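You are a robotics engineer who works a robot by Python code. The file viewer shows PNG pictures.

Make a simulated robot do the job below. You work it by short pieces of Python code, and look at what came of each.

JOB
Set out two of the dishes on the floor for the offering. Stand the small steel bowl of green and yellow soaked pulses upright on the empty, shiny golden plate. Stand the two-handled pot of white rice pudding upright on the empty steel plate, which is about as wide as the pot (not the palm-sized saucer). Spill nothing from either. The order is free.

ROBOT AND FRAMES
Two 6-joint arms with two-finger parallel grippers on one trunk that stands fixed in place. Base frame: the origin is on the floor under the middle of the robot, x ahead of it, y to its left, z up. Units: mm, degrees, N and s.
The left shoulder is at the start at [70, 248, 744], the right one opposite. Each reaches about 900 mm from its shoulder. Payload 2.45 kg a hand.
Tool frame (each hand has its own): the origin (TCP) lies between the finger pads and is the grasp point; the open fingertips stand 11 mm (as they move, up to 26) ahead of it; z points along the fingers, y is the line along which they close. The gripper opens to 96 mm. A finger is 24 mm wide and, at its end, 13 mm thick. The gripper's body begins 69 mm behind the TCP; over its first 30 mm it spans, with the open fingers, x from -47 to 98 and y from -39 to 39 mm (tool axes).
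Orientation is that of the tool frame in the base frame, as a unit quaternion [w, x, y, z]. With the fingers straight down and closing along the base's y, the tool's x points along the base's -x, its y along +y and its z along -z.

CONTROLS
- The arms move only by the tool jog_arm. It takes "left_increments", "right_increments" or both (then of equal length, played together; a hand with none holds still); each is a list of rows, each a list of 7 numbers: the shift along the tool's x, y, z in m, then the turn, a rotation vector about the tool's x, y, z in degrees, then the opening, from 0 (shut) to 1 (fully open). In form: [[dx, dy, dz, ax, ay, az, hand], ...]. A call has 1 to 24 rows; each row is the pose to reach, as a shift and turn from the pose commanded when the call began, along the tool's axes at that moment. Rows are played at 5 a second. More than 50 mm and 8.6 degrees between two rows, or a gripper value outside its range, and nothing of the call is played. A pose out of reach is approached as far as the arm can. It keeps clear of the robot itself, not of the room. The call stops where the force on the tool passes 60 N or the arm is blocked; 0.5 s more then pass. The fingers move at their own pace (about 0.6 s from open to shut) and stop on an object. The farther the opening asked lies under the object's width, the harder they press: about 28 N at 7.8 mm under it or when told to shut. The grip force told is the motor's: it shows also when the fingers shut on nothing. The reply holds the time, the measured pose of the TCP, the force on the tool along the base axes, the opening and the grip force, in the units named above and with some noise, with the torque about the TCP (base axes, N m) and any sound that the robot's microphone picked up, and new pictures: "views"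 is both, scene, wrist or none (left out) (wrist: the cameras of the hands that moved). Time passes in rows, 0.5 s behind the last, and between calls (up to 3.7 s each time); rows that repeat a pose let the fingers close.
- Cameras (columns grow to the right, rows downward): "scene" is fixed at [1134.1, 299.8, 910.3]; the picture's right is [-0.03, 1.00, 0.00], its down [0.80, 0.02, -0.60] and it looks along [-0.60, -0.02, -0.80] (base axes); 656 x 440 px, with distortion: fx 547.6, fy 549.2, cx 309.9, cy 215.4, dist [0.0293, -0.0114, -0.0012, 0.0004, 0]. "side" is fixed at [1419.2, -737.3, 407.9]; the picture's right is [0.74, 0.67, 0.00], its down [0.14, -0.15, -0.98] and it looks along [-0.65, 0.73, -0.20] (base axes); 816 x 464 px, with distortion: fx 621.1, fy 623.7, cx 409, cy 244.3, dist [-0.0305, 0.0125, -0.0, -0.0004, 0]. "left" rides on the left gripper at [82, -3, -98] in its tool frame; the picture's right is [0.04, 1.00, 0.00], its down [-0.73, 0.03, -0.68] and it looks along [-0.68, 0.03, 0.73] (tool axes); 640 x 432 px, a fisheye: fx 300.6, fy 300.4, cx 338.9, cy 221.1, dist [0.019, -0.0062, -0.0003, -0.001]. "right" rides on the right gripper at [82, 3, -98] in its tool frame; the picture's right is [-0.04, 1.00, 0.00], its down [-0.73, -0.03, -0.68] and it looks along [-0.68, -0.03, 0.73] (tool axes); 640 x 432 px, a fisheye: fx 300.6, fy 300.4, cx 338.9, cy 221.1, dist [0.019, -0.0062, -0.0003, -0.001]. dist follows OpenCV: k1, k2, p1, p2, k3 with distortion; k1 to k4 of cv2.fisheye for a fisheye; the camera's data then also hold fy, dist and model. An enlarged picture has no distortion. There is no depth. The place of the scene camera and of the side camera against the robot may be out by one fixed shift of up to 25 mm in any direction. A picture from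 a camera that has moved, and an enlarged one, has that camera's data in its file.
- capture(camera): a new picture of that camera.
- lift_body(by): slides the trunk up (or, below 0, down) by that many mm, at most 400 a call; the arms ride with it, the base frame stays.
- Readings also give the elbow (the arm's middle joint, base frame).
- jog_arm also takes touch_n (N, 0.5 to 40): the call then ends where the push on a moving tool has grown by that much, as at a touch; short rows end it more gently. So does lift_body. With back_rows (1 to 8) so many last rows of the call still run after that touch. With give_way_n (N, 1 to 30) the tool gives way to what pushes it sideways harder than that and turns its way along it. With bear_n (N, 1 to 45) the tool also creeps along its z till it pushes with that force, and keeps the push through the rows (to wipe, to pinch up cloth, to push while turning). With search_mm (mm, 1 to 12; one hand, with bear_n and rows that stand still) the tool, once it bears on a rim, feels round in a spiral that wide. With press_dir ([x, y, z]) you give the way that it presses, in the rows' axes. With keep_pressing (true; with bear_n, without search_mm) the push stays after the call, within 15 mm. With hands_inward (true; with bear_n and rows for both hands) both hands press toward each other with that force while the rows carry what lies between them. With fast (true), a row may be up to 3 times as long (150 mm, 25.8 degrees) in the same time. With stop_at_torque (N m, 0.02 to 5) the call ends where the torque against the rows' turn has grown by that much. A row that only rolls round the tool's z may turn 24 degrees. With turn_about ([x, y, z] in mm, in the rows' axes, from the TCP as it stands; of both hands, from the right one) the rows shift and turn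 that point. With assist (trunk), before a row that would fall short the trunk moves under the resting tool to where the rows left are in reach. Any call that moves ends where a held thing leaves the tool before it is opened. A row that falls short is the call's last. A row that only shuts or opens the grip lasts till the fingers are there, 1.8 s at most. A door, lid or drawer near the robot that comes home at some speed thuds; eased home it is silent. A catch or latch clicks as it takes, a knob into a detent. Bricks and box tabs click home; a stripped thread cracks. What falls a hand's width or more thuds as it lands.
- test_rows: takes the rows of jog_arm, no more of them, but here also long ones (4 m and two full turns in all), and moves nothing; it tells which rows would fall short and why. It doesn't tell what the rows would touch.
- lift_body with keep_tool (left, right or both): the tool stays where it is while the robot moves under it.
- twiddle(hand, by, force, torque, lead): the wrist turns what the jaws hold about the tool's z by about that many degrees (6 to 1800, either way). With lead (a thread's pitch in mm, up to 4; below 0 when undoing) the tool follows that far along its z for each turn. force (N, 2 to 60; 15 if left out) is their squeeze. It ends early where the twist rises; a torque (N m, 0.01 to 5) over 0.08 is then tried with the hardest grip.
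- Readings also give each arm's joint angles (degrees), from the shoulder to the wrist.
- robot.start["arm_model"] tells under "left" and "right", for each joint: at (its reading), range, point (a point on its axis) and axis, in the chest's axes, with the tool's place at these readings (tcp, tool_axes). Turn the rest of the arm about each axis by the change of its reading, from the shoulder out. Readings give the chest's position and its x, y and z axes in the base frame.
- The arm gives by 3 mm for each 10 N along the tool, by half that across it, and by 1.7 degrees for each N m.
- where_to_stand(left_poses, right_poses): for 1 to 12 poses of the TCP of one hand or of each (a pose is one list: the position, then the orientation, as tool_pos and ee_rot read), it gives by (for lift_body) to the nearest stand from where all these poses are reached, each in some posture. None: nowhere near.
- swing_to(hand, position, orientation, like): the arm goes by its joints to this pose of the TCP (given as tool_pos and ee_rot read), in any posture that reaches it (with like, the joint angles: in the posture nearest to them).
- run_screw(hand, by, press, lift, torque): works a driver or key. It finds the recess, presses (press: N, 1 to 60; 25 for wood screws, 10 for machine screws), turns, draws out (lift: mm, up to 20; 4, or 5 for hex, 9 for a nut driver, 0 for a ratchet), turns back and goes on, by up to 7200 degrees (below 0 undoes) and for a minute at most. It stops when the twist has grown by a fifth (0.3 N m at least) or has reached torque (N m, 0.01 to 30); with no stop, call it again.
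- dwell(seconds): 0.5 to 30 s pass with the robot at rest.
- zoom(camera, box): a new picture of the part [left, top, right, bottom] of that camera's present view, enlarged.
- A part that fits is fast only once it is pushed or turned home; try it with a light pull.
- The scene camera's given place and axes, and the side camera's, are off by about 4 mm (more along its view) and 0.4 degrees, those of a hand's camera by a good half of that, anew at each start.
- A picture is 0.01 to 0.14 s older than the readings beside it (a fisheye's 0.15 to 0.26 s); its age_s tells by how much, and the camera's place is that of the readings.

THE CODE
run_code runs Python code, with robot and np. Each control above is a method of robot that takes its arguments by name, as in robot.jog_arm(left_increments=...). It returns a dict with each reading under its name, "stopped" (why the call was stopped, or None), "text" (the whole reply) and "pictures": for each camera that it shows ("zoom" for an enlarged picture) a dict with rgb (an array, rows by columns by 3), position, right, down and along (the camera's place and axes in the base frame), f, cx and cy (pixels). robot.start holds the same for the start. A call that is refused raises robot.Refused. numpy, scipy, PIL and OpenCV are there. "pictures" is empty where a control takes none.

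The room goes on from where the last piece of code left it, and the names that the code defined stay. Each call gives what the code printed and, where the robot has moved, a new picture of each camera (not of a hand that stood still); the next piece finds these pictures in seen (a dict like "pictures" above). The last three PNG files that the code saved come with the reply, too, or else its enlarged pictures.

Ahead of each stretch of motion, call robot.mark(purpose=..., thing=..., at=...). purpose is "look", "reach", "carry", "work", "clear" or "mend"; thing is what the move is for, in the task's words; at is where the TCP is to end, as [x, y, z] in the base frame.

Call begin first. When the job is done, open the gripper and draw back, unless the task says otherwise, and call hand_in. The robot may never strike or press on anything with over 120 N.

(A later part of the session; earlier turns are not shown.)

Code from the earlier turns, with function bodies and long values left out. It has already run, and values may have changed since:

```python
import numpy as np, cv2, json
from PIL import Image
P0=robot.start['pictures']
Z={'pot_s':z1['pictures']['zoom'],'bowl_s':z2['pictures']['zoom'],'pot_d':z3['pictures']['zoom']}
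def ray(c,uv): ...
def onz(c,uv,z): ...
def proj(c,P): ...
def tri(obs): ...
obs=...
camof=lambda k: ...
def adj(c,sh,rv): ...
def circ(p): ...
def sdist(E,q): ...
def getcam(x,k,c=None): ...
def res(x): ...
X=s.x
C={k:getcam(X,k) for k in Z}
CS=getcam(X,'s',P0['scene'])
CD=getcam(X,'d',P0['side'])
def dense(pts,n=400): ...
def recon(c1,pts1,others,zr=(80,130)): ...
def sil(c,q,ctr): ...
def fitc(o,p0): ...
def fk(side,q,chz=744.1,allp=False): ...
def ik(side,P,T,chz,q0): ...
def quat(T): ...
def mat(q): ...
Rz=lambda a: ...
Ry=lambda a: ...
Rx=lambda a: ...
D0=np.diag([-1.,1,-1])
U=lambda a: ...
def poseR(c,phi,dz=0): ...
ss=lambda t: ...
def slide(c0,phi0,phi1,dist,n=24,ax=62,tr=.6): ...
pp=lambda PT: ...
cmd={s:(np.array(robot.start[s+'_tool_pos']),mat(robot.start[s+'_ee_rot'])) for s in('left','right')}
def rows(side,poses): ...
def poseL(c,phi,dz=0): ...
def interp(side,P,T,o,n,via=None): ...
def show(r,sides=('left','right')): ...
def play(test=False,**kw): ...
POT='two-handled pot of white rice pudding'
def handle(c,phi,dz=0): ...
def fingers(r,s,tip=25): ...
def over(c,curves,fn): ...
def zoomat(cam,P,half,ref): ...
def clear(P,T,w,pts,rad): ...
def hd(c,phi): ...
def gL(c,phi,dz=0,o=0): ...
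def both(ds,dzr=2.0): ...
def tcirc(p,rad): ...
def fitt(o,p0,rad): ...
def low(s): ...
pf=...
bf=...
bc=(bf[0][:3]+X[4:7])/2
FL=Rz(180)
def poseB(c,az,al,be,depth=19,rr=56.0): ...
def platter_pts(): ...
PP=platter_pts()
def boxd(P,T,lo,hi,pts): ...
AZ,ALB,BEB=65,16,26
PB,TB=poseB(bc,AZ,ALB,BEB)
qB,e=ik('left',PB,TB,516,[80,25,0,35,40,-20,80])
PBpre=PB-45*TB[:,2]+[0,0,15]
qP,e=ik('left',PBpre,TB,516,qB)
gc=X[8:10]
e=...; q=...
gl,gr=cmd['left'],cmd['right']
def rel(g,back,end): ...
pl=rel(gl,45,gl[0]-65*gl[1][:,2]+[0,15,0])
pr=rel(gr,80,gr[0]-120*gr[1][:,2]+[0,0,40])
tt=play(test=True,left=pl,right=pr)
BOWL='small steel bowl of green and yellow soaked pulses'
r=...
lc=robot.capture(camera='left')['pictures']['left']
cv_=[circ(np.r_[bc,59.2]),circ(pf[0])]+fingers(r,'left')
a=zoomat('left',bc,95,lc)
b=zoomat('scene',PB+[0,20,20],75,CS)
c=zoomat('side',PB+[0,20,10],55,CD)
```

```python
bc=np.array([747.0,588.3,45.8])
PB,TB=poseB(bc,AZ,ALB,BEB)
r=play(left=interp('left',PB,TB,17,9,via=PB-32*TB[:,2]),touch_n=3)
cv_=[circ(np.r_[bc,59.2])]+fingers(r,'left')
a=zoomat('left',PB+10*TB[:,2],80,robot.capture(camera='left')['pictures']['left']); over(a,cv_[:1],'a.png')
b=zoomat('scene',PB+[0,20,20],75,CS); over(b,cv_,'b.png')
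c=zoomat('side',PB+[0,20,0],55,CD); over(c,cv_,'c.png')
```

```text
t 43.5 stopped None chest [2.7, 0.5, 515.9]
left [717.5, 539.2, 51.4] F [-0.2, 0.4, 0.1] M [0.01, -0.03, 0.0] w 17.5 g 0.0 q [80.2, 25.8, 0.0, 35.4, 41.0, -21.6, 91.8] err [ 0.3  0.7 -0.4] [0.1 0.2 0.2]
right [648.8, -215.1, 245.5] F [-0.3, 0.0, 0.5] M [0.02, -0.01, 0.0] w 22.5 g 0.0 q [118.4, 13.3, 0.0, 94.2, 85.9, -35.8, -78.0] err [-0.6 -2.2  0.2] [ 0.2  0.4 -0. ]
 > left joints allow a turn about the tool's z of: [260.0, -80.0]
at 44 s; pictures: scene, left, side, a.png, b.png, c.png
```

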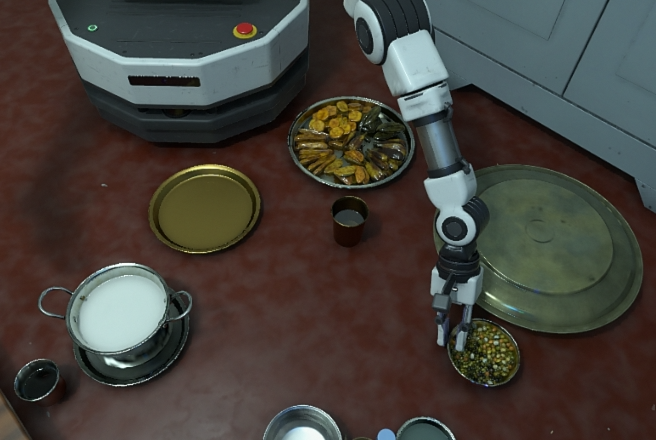

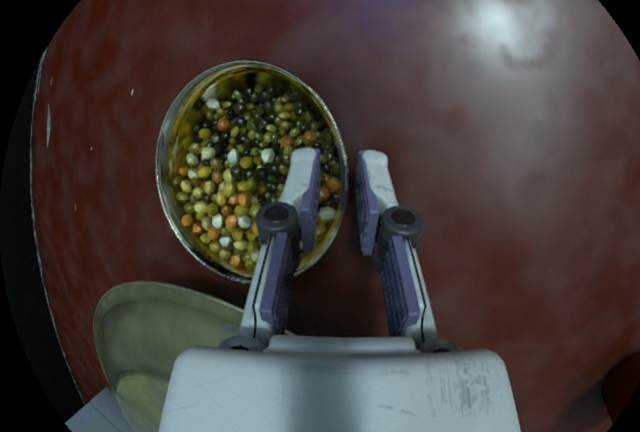

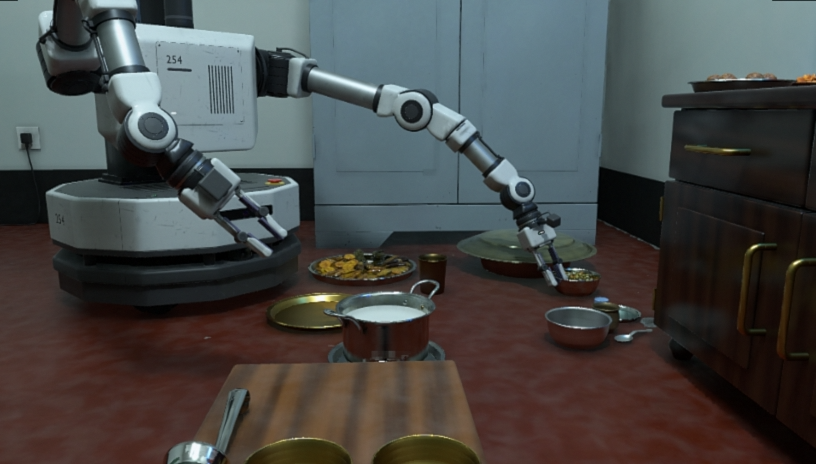

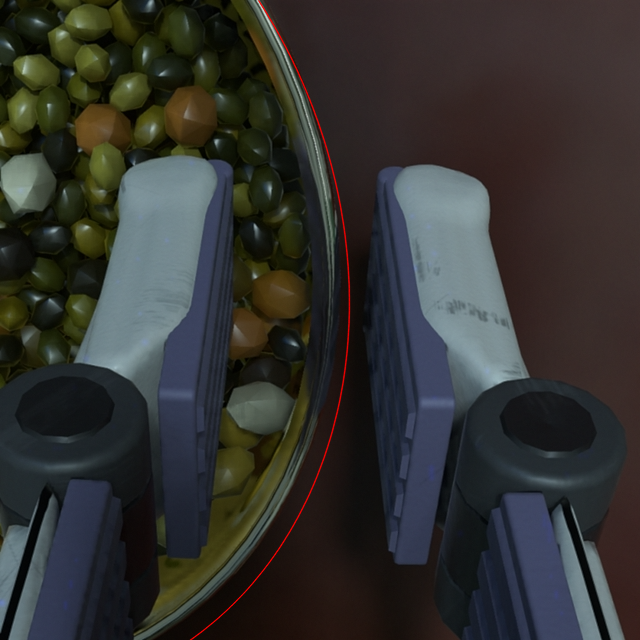

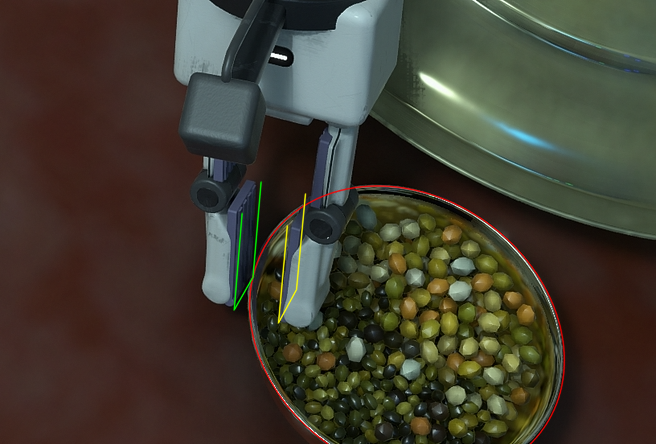

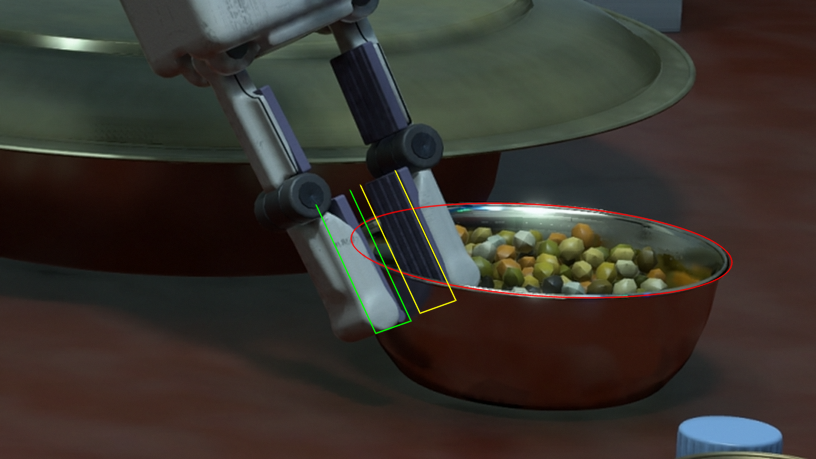

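```python
PB2=PB+2*TB[:,2]+0.7*TB[:,1]
r=play(left=[((PB+PB2)/2,TB,13),(PB2,TB,7),(PB2,TB,0),(PB2,TB,0)],views='wrist')
LG=r['pictures']['left']
if r['stopped'] is None and 1<r['left_gripper_width']<10:
    Pend,Tend=poseB([gc[0],gc[1],bc[2]+3],-55,ALB,BEB)
    robot.mark(purpose='carry',thing=BOWL,at=[float(v) for v in Pend])
    dl=np.array([-2,-35,24.])
    r=play(left=interp('left',PB2+dl,TB,0,7,via=PB2+[2,-8,13]))
    b1=bc+dl
    cv_=[circ(np.r_[b1,59.2])]
    lc=robot.capture(camera='left')['pictures']['left']; over(lc,cv_,'a.png')
    b=zoomat('scene',b1,65,CS); over(b,cv_,'b.png')
    c=zoomat('side',b1,50,CD); over(c,cv_,'c.png')
```

```text
t 45.1 stopped None chest [2.6, 0.4, 516.0]
left [719.4, 538.9, 49.6] F [-1.1, -0.9, 1.3] M [-0.06, -0.07, -0.06] w 5.7 g 26.5 q [79.4, 25.6, 0.0, 34.0, 40.8, -22.2, 92.4] err [ 1.5  0.9 -0.3] [-0.2  0.1  0.1]
right [648.7, -215.2, 245.5] F [0.5, -0.3, -0.5] M [0.0, 0.03, -0.02] w 22.5 g 0.0 q [118.3, 13.3, 0.0, 94.2, 85.9, -35.8, -78.0] err [-0.7 -2.3  0.2] [ 0.2  0.4 -0. ]
 > left_mean force: [-0.54, -1.58, 1.38]
 > right_mean force: [0.09, -0.31, -0.32]
 > left joints allow a turn about the tool's z of: [260.0, -80.0]
t 47.0 stopped None chest [2.9, 0.5, 515.9]
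left [716.4, 501.8, 73.4] F [0.1, -0.6, -1.7] M [-0.1, 0.08, 0.01] w 5.3 g 27.1 q [89.1, 24.3, 0.0, 50.2, 45.0, -14.4, 85.8] err [ 0.5 -1.2 -0.5] [-0.2  0.4  0.3]
right [648.8, -215.1, 245.4] F [0.4, -0.1, -0.2] M [0.0, 0.04, -0.02] w 22.5 g 0.0 q [118.4, 13.3, 0.0, 94.2, 85.9, -35.8, -78.0] err [-0.6 -2.2  0.1] [ 0.2  0.4 -0. ]
 > left joints allow a turn about the tool's z of: [260.0, -90.0]
at 48 s; pictures: scene, left, side, a.png, b.png, c.png
```

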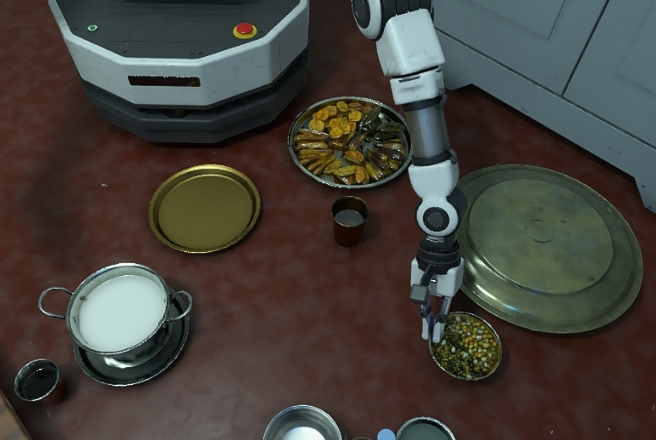

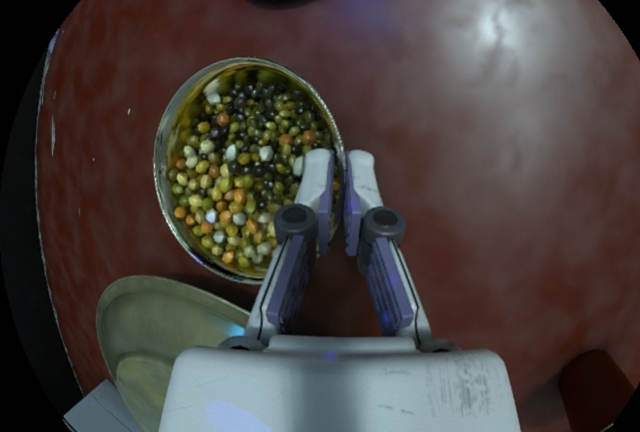

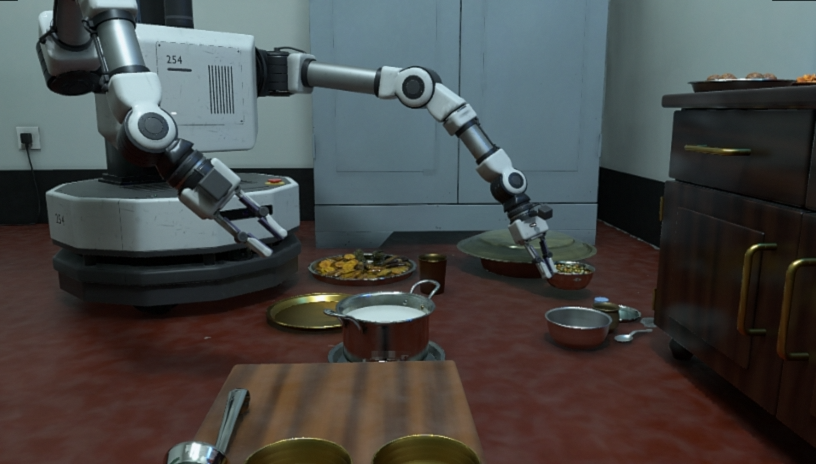

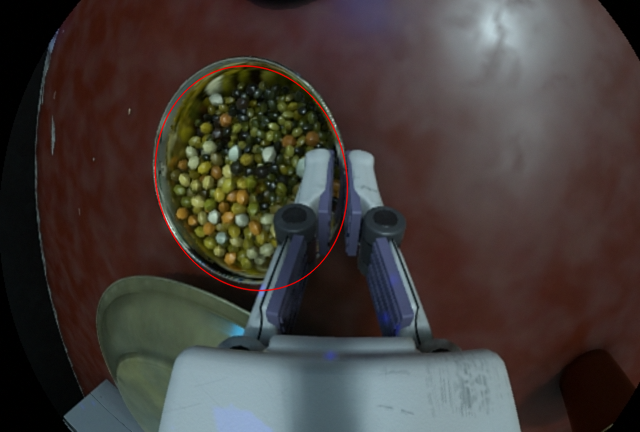

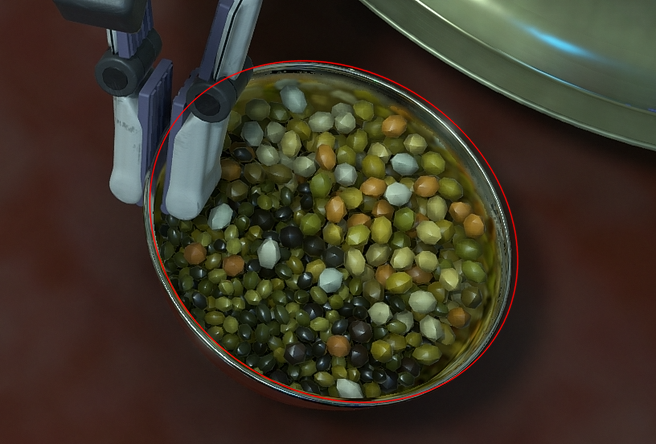

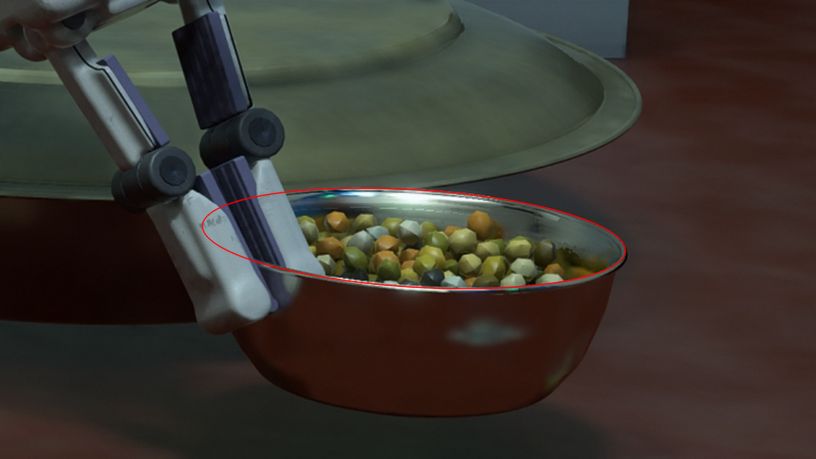

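```python
b1=bc+dl+[1.5,-1.5,-0.5]
Pg,Tg=cmd['left']; relv=Pg-b1
def held(cp,yaw): return (np.array(cp)+Rz(yaw)@relv,Rz(yaw)@Tg,0)
K=[b1,np.array([715,360,135.]),np.array([560,150,135.]),np.array([gc[0],gc[1],bc[2]+32])]
pl=[];cps=[]
for i in range(1,25):
    s=ss(i/24); cp=(1-s)**3*K[0]+3*s*(1-s)**2*K[1]+3*s*s*(1-s)*K[2]+s**3*K[3]; cps.append(cp); pl.append(held(cp,-120*s))
cps=np.array(cps)
cup=circ([488.7,367.3,86,37]); potp=np.r_[hd([709,-21],89),circ([709,-21,105,84])]
print('bowl-cup',np.min(np.linalg.norm(cps[:,:2]-[488.7,367.3],axis=1))-96,'bowl-pot',min(np.min(np.linalg.norm(potp[:,:2]-c_[:2],axis=1)) for c_ in cps)-60)
print('body-cup',min(boxd(P,T,[-50,-45,-220],[110,45,-69],cup) for P,T,o in pl),'finger-cup',min(boxd(P,T,[-16,-30,-70],[16,30,26],cup) for P,T,o in pl),'body-lid',min(boxd(P,T,[-47,-39,-140],[98,39,-69],PP) for P,T,o in pl))
tt=play(test=True,left=pl); print(tt, play(test=True,left=pl[1::2]+[held([gc[0],gc[1],bc[2]],-120)]))
if 'every row' in tt:
    r=play(left=pl)
    cv_=[circ(np.r_[K[3],59.2]),circ(X[8:12])]
    b=zoomat('scene',K[3],80,CS); over(b,cv_,'b.png')
    c=zoomat('side',K[3],70,CD); over(c,cv_,'c.png')
```

```text
bowl-cup 72.3159659494294 bowl-pot 100.27747565496136
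body-cup 61.38375471534462 finger-cup 61.16129918342488 body-lid 62.02302715601742
every row is in reach every row is in reach
t 57.5 stopped None chest [3.2, -0.2, 515.1]
left [402.8, 121.0, 83.9] F [0.3, -0.2, -2.0] M [0.12, 0.09, 0.0] w 5.5 g 27.2 q [104.0, -6.3, 0.0, 108.4, 78.9, -30.4, -42.8] err [-1.3 -0.   1.5] [0.2 0.1 0. ]
right [648.8, -215.4, 245.1] F [-0.2, 0.6, -0.3] M [0.01, -0.01, 0.01] w 22.5 g 0.1 q [118.3, 13.3, 0.0, 94.2, 85.9, -35.8, -78.0] err [-0.6 -2.5 -0.2] [ 0.3  0.5 -0. ]
 > left joints allow a turn about the tool's z of: [130.0, -210.0]
at 58 s; pictures: scene, left, side, b.png, c.png
```

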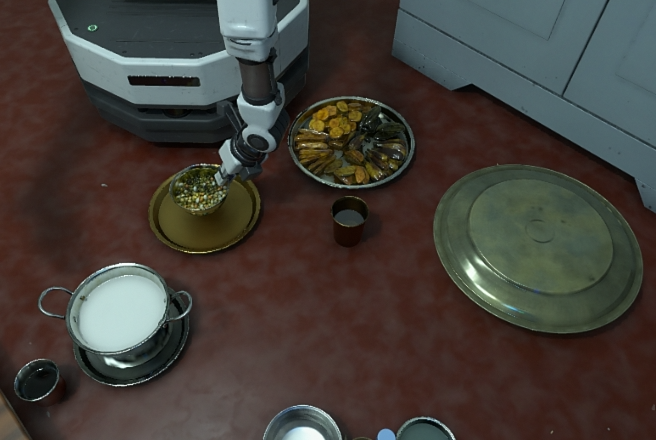

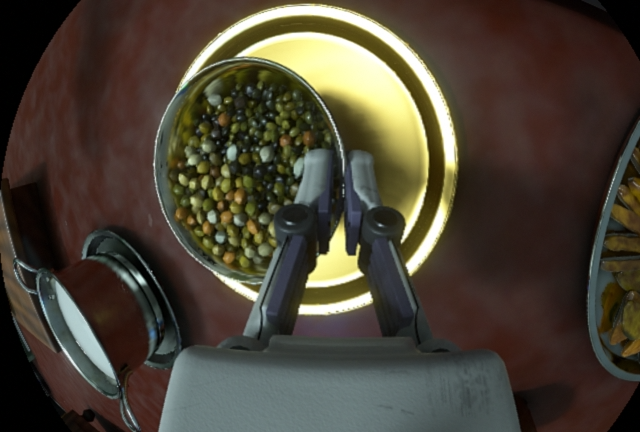

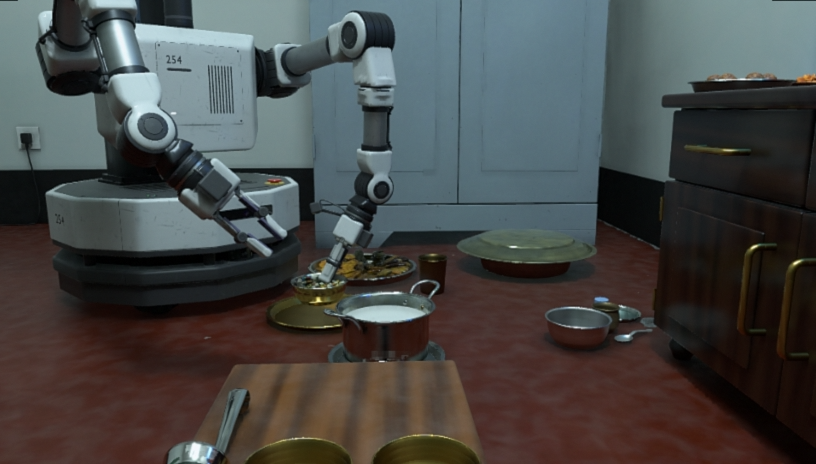

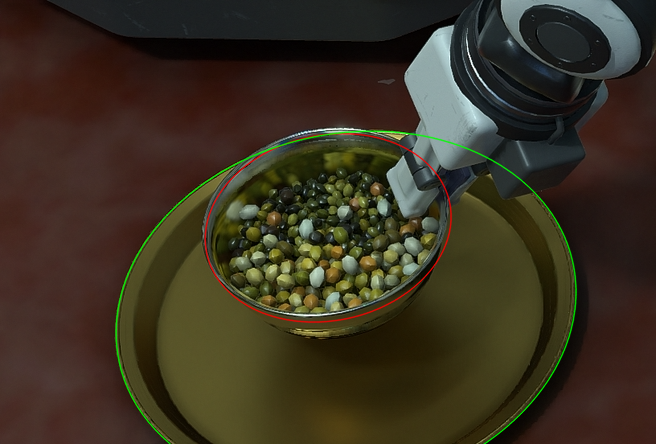

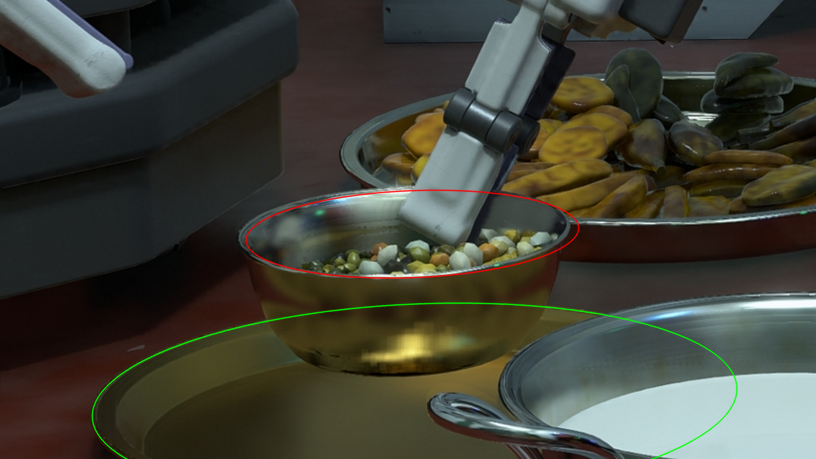

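```python
Pn,Tn=cmd['left']
pl=[(Pn+[2.5*min(1,d/20),0.5*min(1,d/20),-d],Tn,0) for d in(3,8,13,18,22,25,27,28.5,30,31,32,33)]
r=play(left=pl,touch_n=2.2)
bp=np.array([gc[0],gc[1],bc[2]+3])
cv_=[circ(np.r_[bp,59.2]),circ(X[8:12])]
c=zoomat('side',bp,70,CD); over(c,cv_,'c.png')
```

```text
t 64.4 stopped stopped in row 10 (left hand): the force on the tool changed by as much as was asked; the commanded pose now lies on the row's line, as far along as the tool got chest [3.2, -0.2, 515.1]
left [406.1, 121.8, 53.4] F [0.2, -0.6, -0.5] M [0.02, 0.07, -0.01] w 4.9 g 27.1 q [99.5, -5.6, 0.0, 104.0, 78.4, -29.8, -42.8] err [0. 0. 0.] [0. 0. 0.]
right [648.8, -215.4, 245.1] F [0.6, -0.8, -0.6] M [-0.02, -0.02, -0.01] w 22.5 g 0.1 q [118.3, 13.3, 0.0, 94.2, 85.9, -35.8, -78.0] err [-0.6 -2.5 -0.2] [ 0.3  0.5 -0. ]
 > left joints allow a turn about the tool's z of: [130.0, -210.0]
 > stopped in row 10 (left hand): the force on the tool changed by as much as was asked; the commanded pose now lies on the row's line, as far along as the tool got
at 65 s; pictures: scene, left, side, c.png
```

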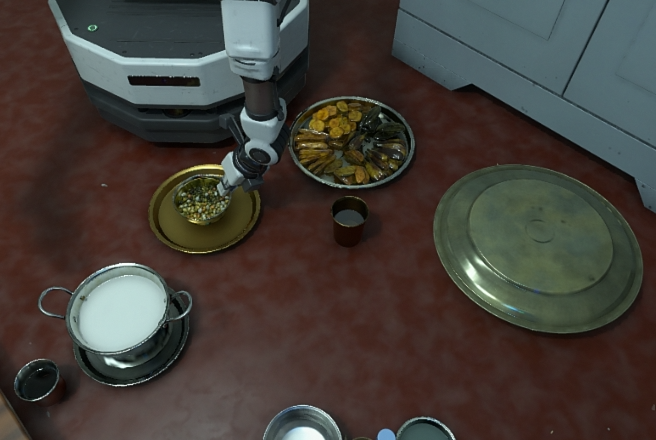

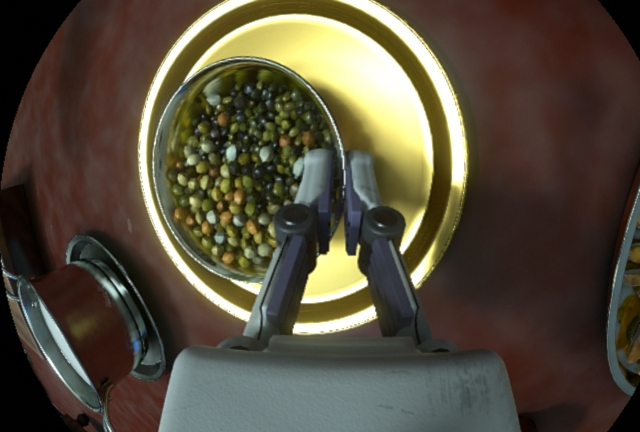

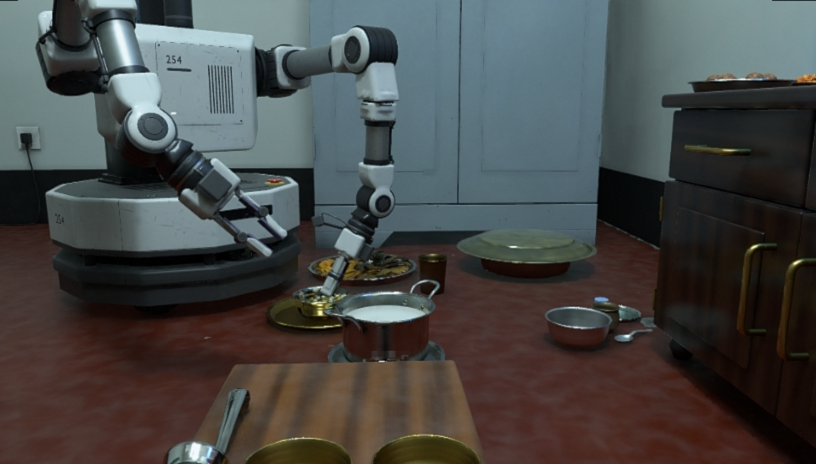

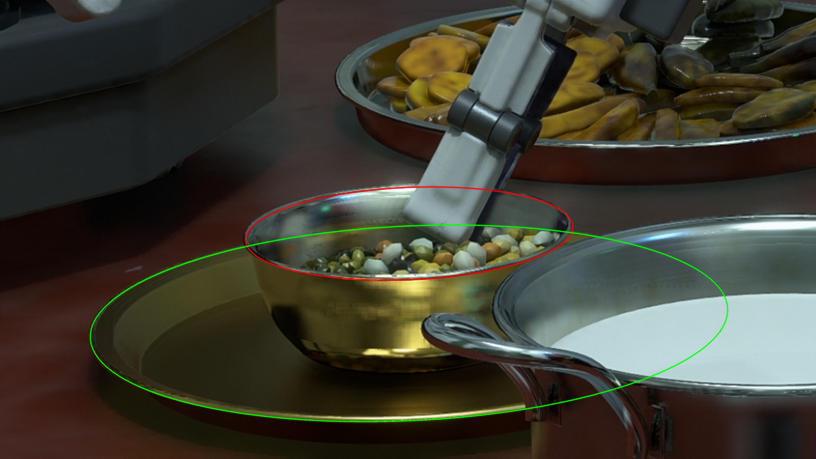

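```python
Pn,Tn=cmd['left']; end=Pn-130*Tn[:,2]+[25,0,70]; via=Pn-95*Tn[:,2]
pl=[(Pn,Tn,w) for w in(8,13,17)]
for i in range(1,11):
    s=ss(i/10); pl.append(((1-s)**2*Pn+2*s*(1-s)*via+s*s*end,Tn,17+79*ss((i-4)/6)))
pr=interp('right',cmd['right'][0]+[-40,-10,55],cmd['right'][1],96,13)
tt=play(test=True,left=pl,right=pr); print(tt,end)
if 'every row' in tt:
    robot.mark(purpose='clear',thing=BOWL,at=[float(v) for v in end])
    r=play(left=pl,right=pr)
    cv_=[circ(np.r_[bp,59.2]),circ(X[8:12]),circ(X[12:16]),circ([709,-21,104,84])]
    b=robot.zoom(camera='scene',box=[10,150,370,400])['pictures']['zoom']; Image.fromarray(b['rgb']).save('b.png')
    c=robot.zoom(camera='side',box=[255,260,465,380])['pictures']['zoom']; Image.fromarray(c['rgb']).save('c.png')
    a=robot.zoom(camera='scene',box=[190,200,550,440])['pictures']['zoom']; Image.fromarray(a['rgb']).save('a.png')
```

```text
every row is in reach [459.6 180.9 235.6]
t 71.6 stopped None chest [3.0, -0.1, 515.1]
left [459.3, 180.4, 237.2] F [0.2, 0.0, -0.5] M [-0.02, 0.03, 0.01] w 95.5 g 0.1 q [125.8, 5.2, 0.0, 110.6, 39.8, -37.7, -9.0] err [-0.3 -0.5  1.6] [0. 0. 0.]
right [609.7, -224.5, 300.3] F [0.2, 0.6, 0.9] M [0.02, 0.01, 0.01] w 94.9 g 0.1 q [128.9, 17.8, 0.0, 105.4, 82.9, -32.3, -78.9] err [ 0.3 -1.6 -0. ] [ 0.4  0.5 -0.1]
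 > left joints allow a turn about the tool's z of: [160.0, -180.0]
 > right joints allow a turn about the tool's z of: [250.0, -90.0]
at 72 s; pictures: scene, right, left, side, b.png, c.png, a.png
```

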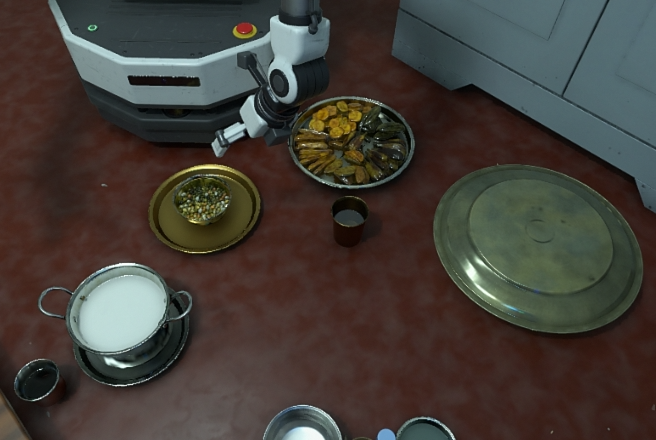

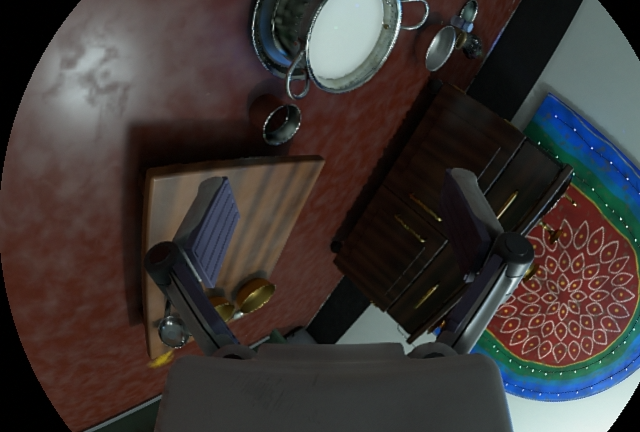

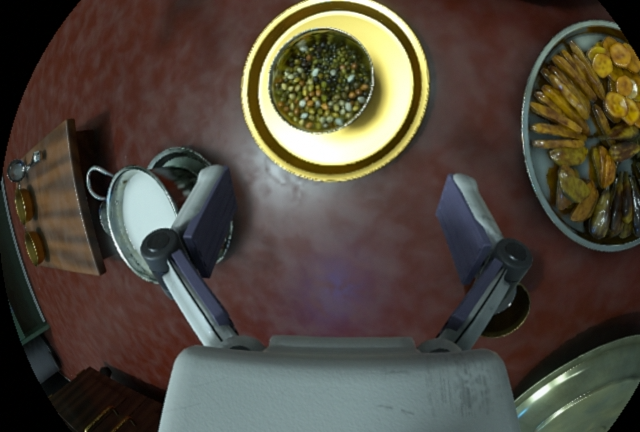

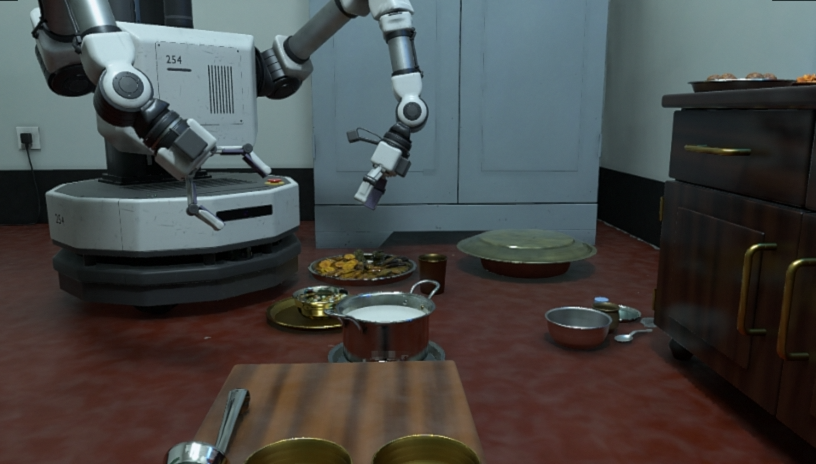

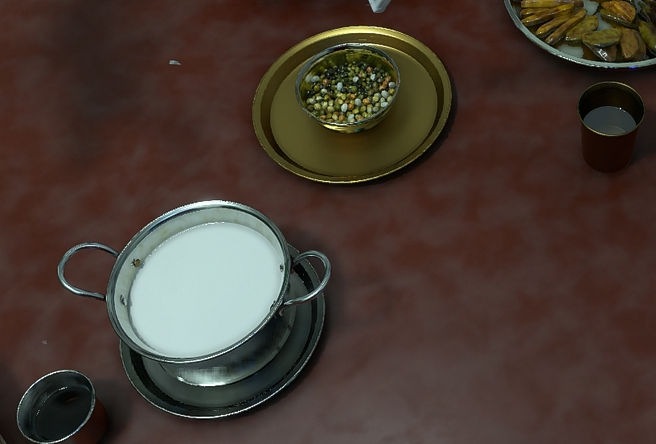

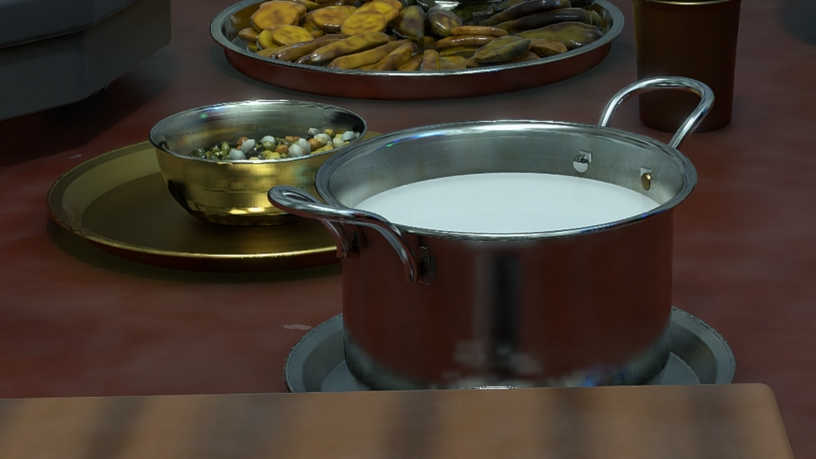

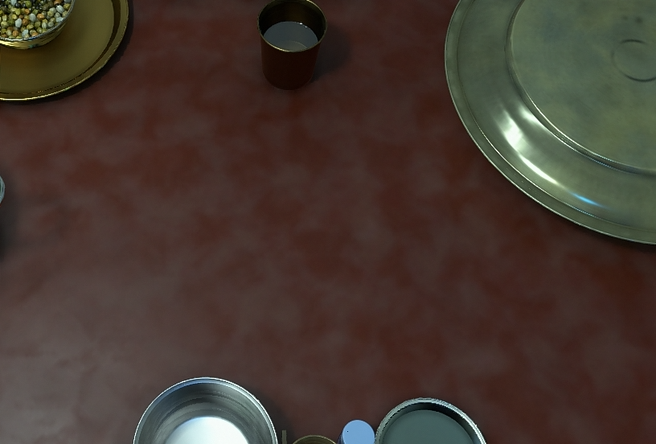

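```python
for k,fn in(('scene','a.png'),('side','b.png')):
    A=cv2.GaussianBlur(P0[k]['rgb'],(3,3),0).astype(float); B=cv2.GaussianBlur(seen[k]['rgb'],(3,3),0).astype(float)
    B*=np.median(A)/np.median(B)
    Image.fromarray(np.clip(np.abs(A-B)*4,0,255).astype(np.uint8)).save(fn)
n=robot.zoom(camera='side',box=[450,230,620,340])['pictures']['zoom']['rgb']
Image.fromarray(np.vstack([Z['pot_d']['rgb'][:230],n[:230]])).save('c.png')
```

```text
at 72 s; pictures: a.png, b.png, c.png
```

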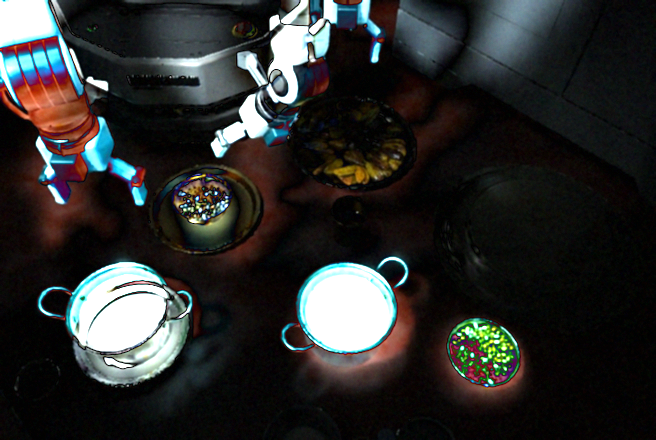

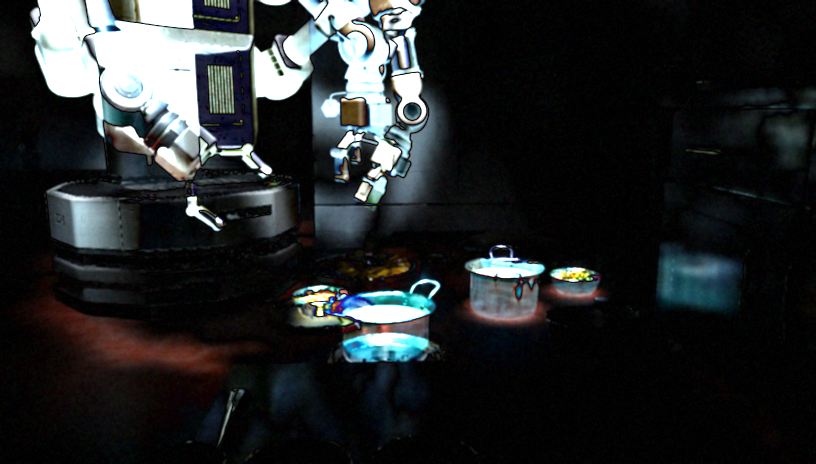

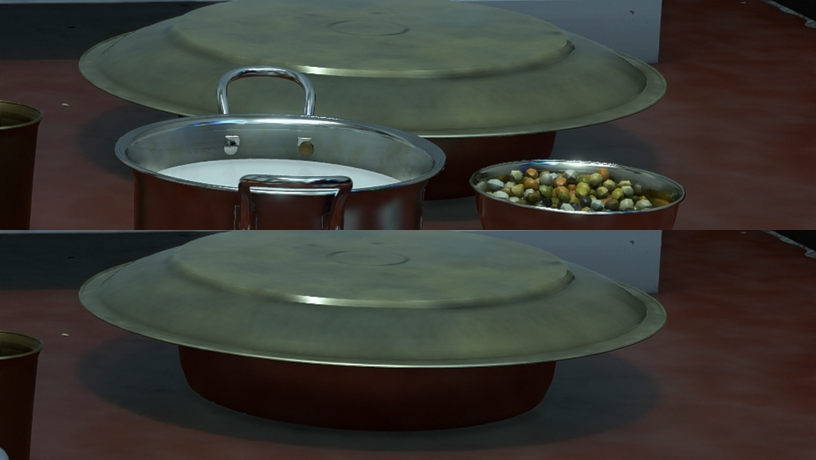

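Request:
hand_in()

```text
Handed in.
```

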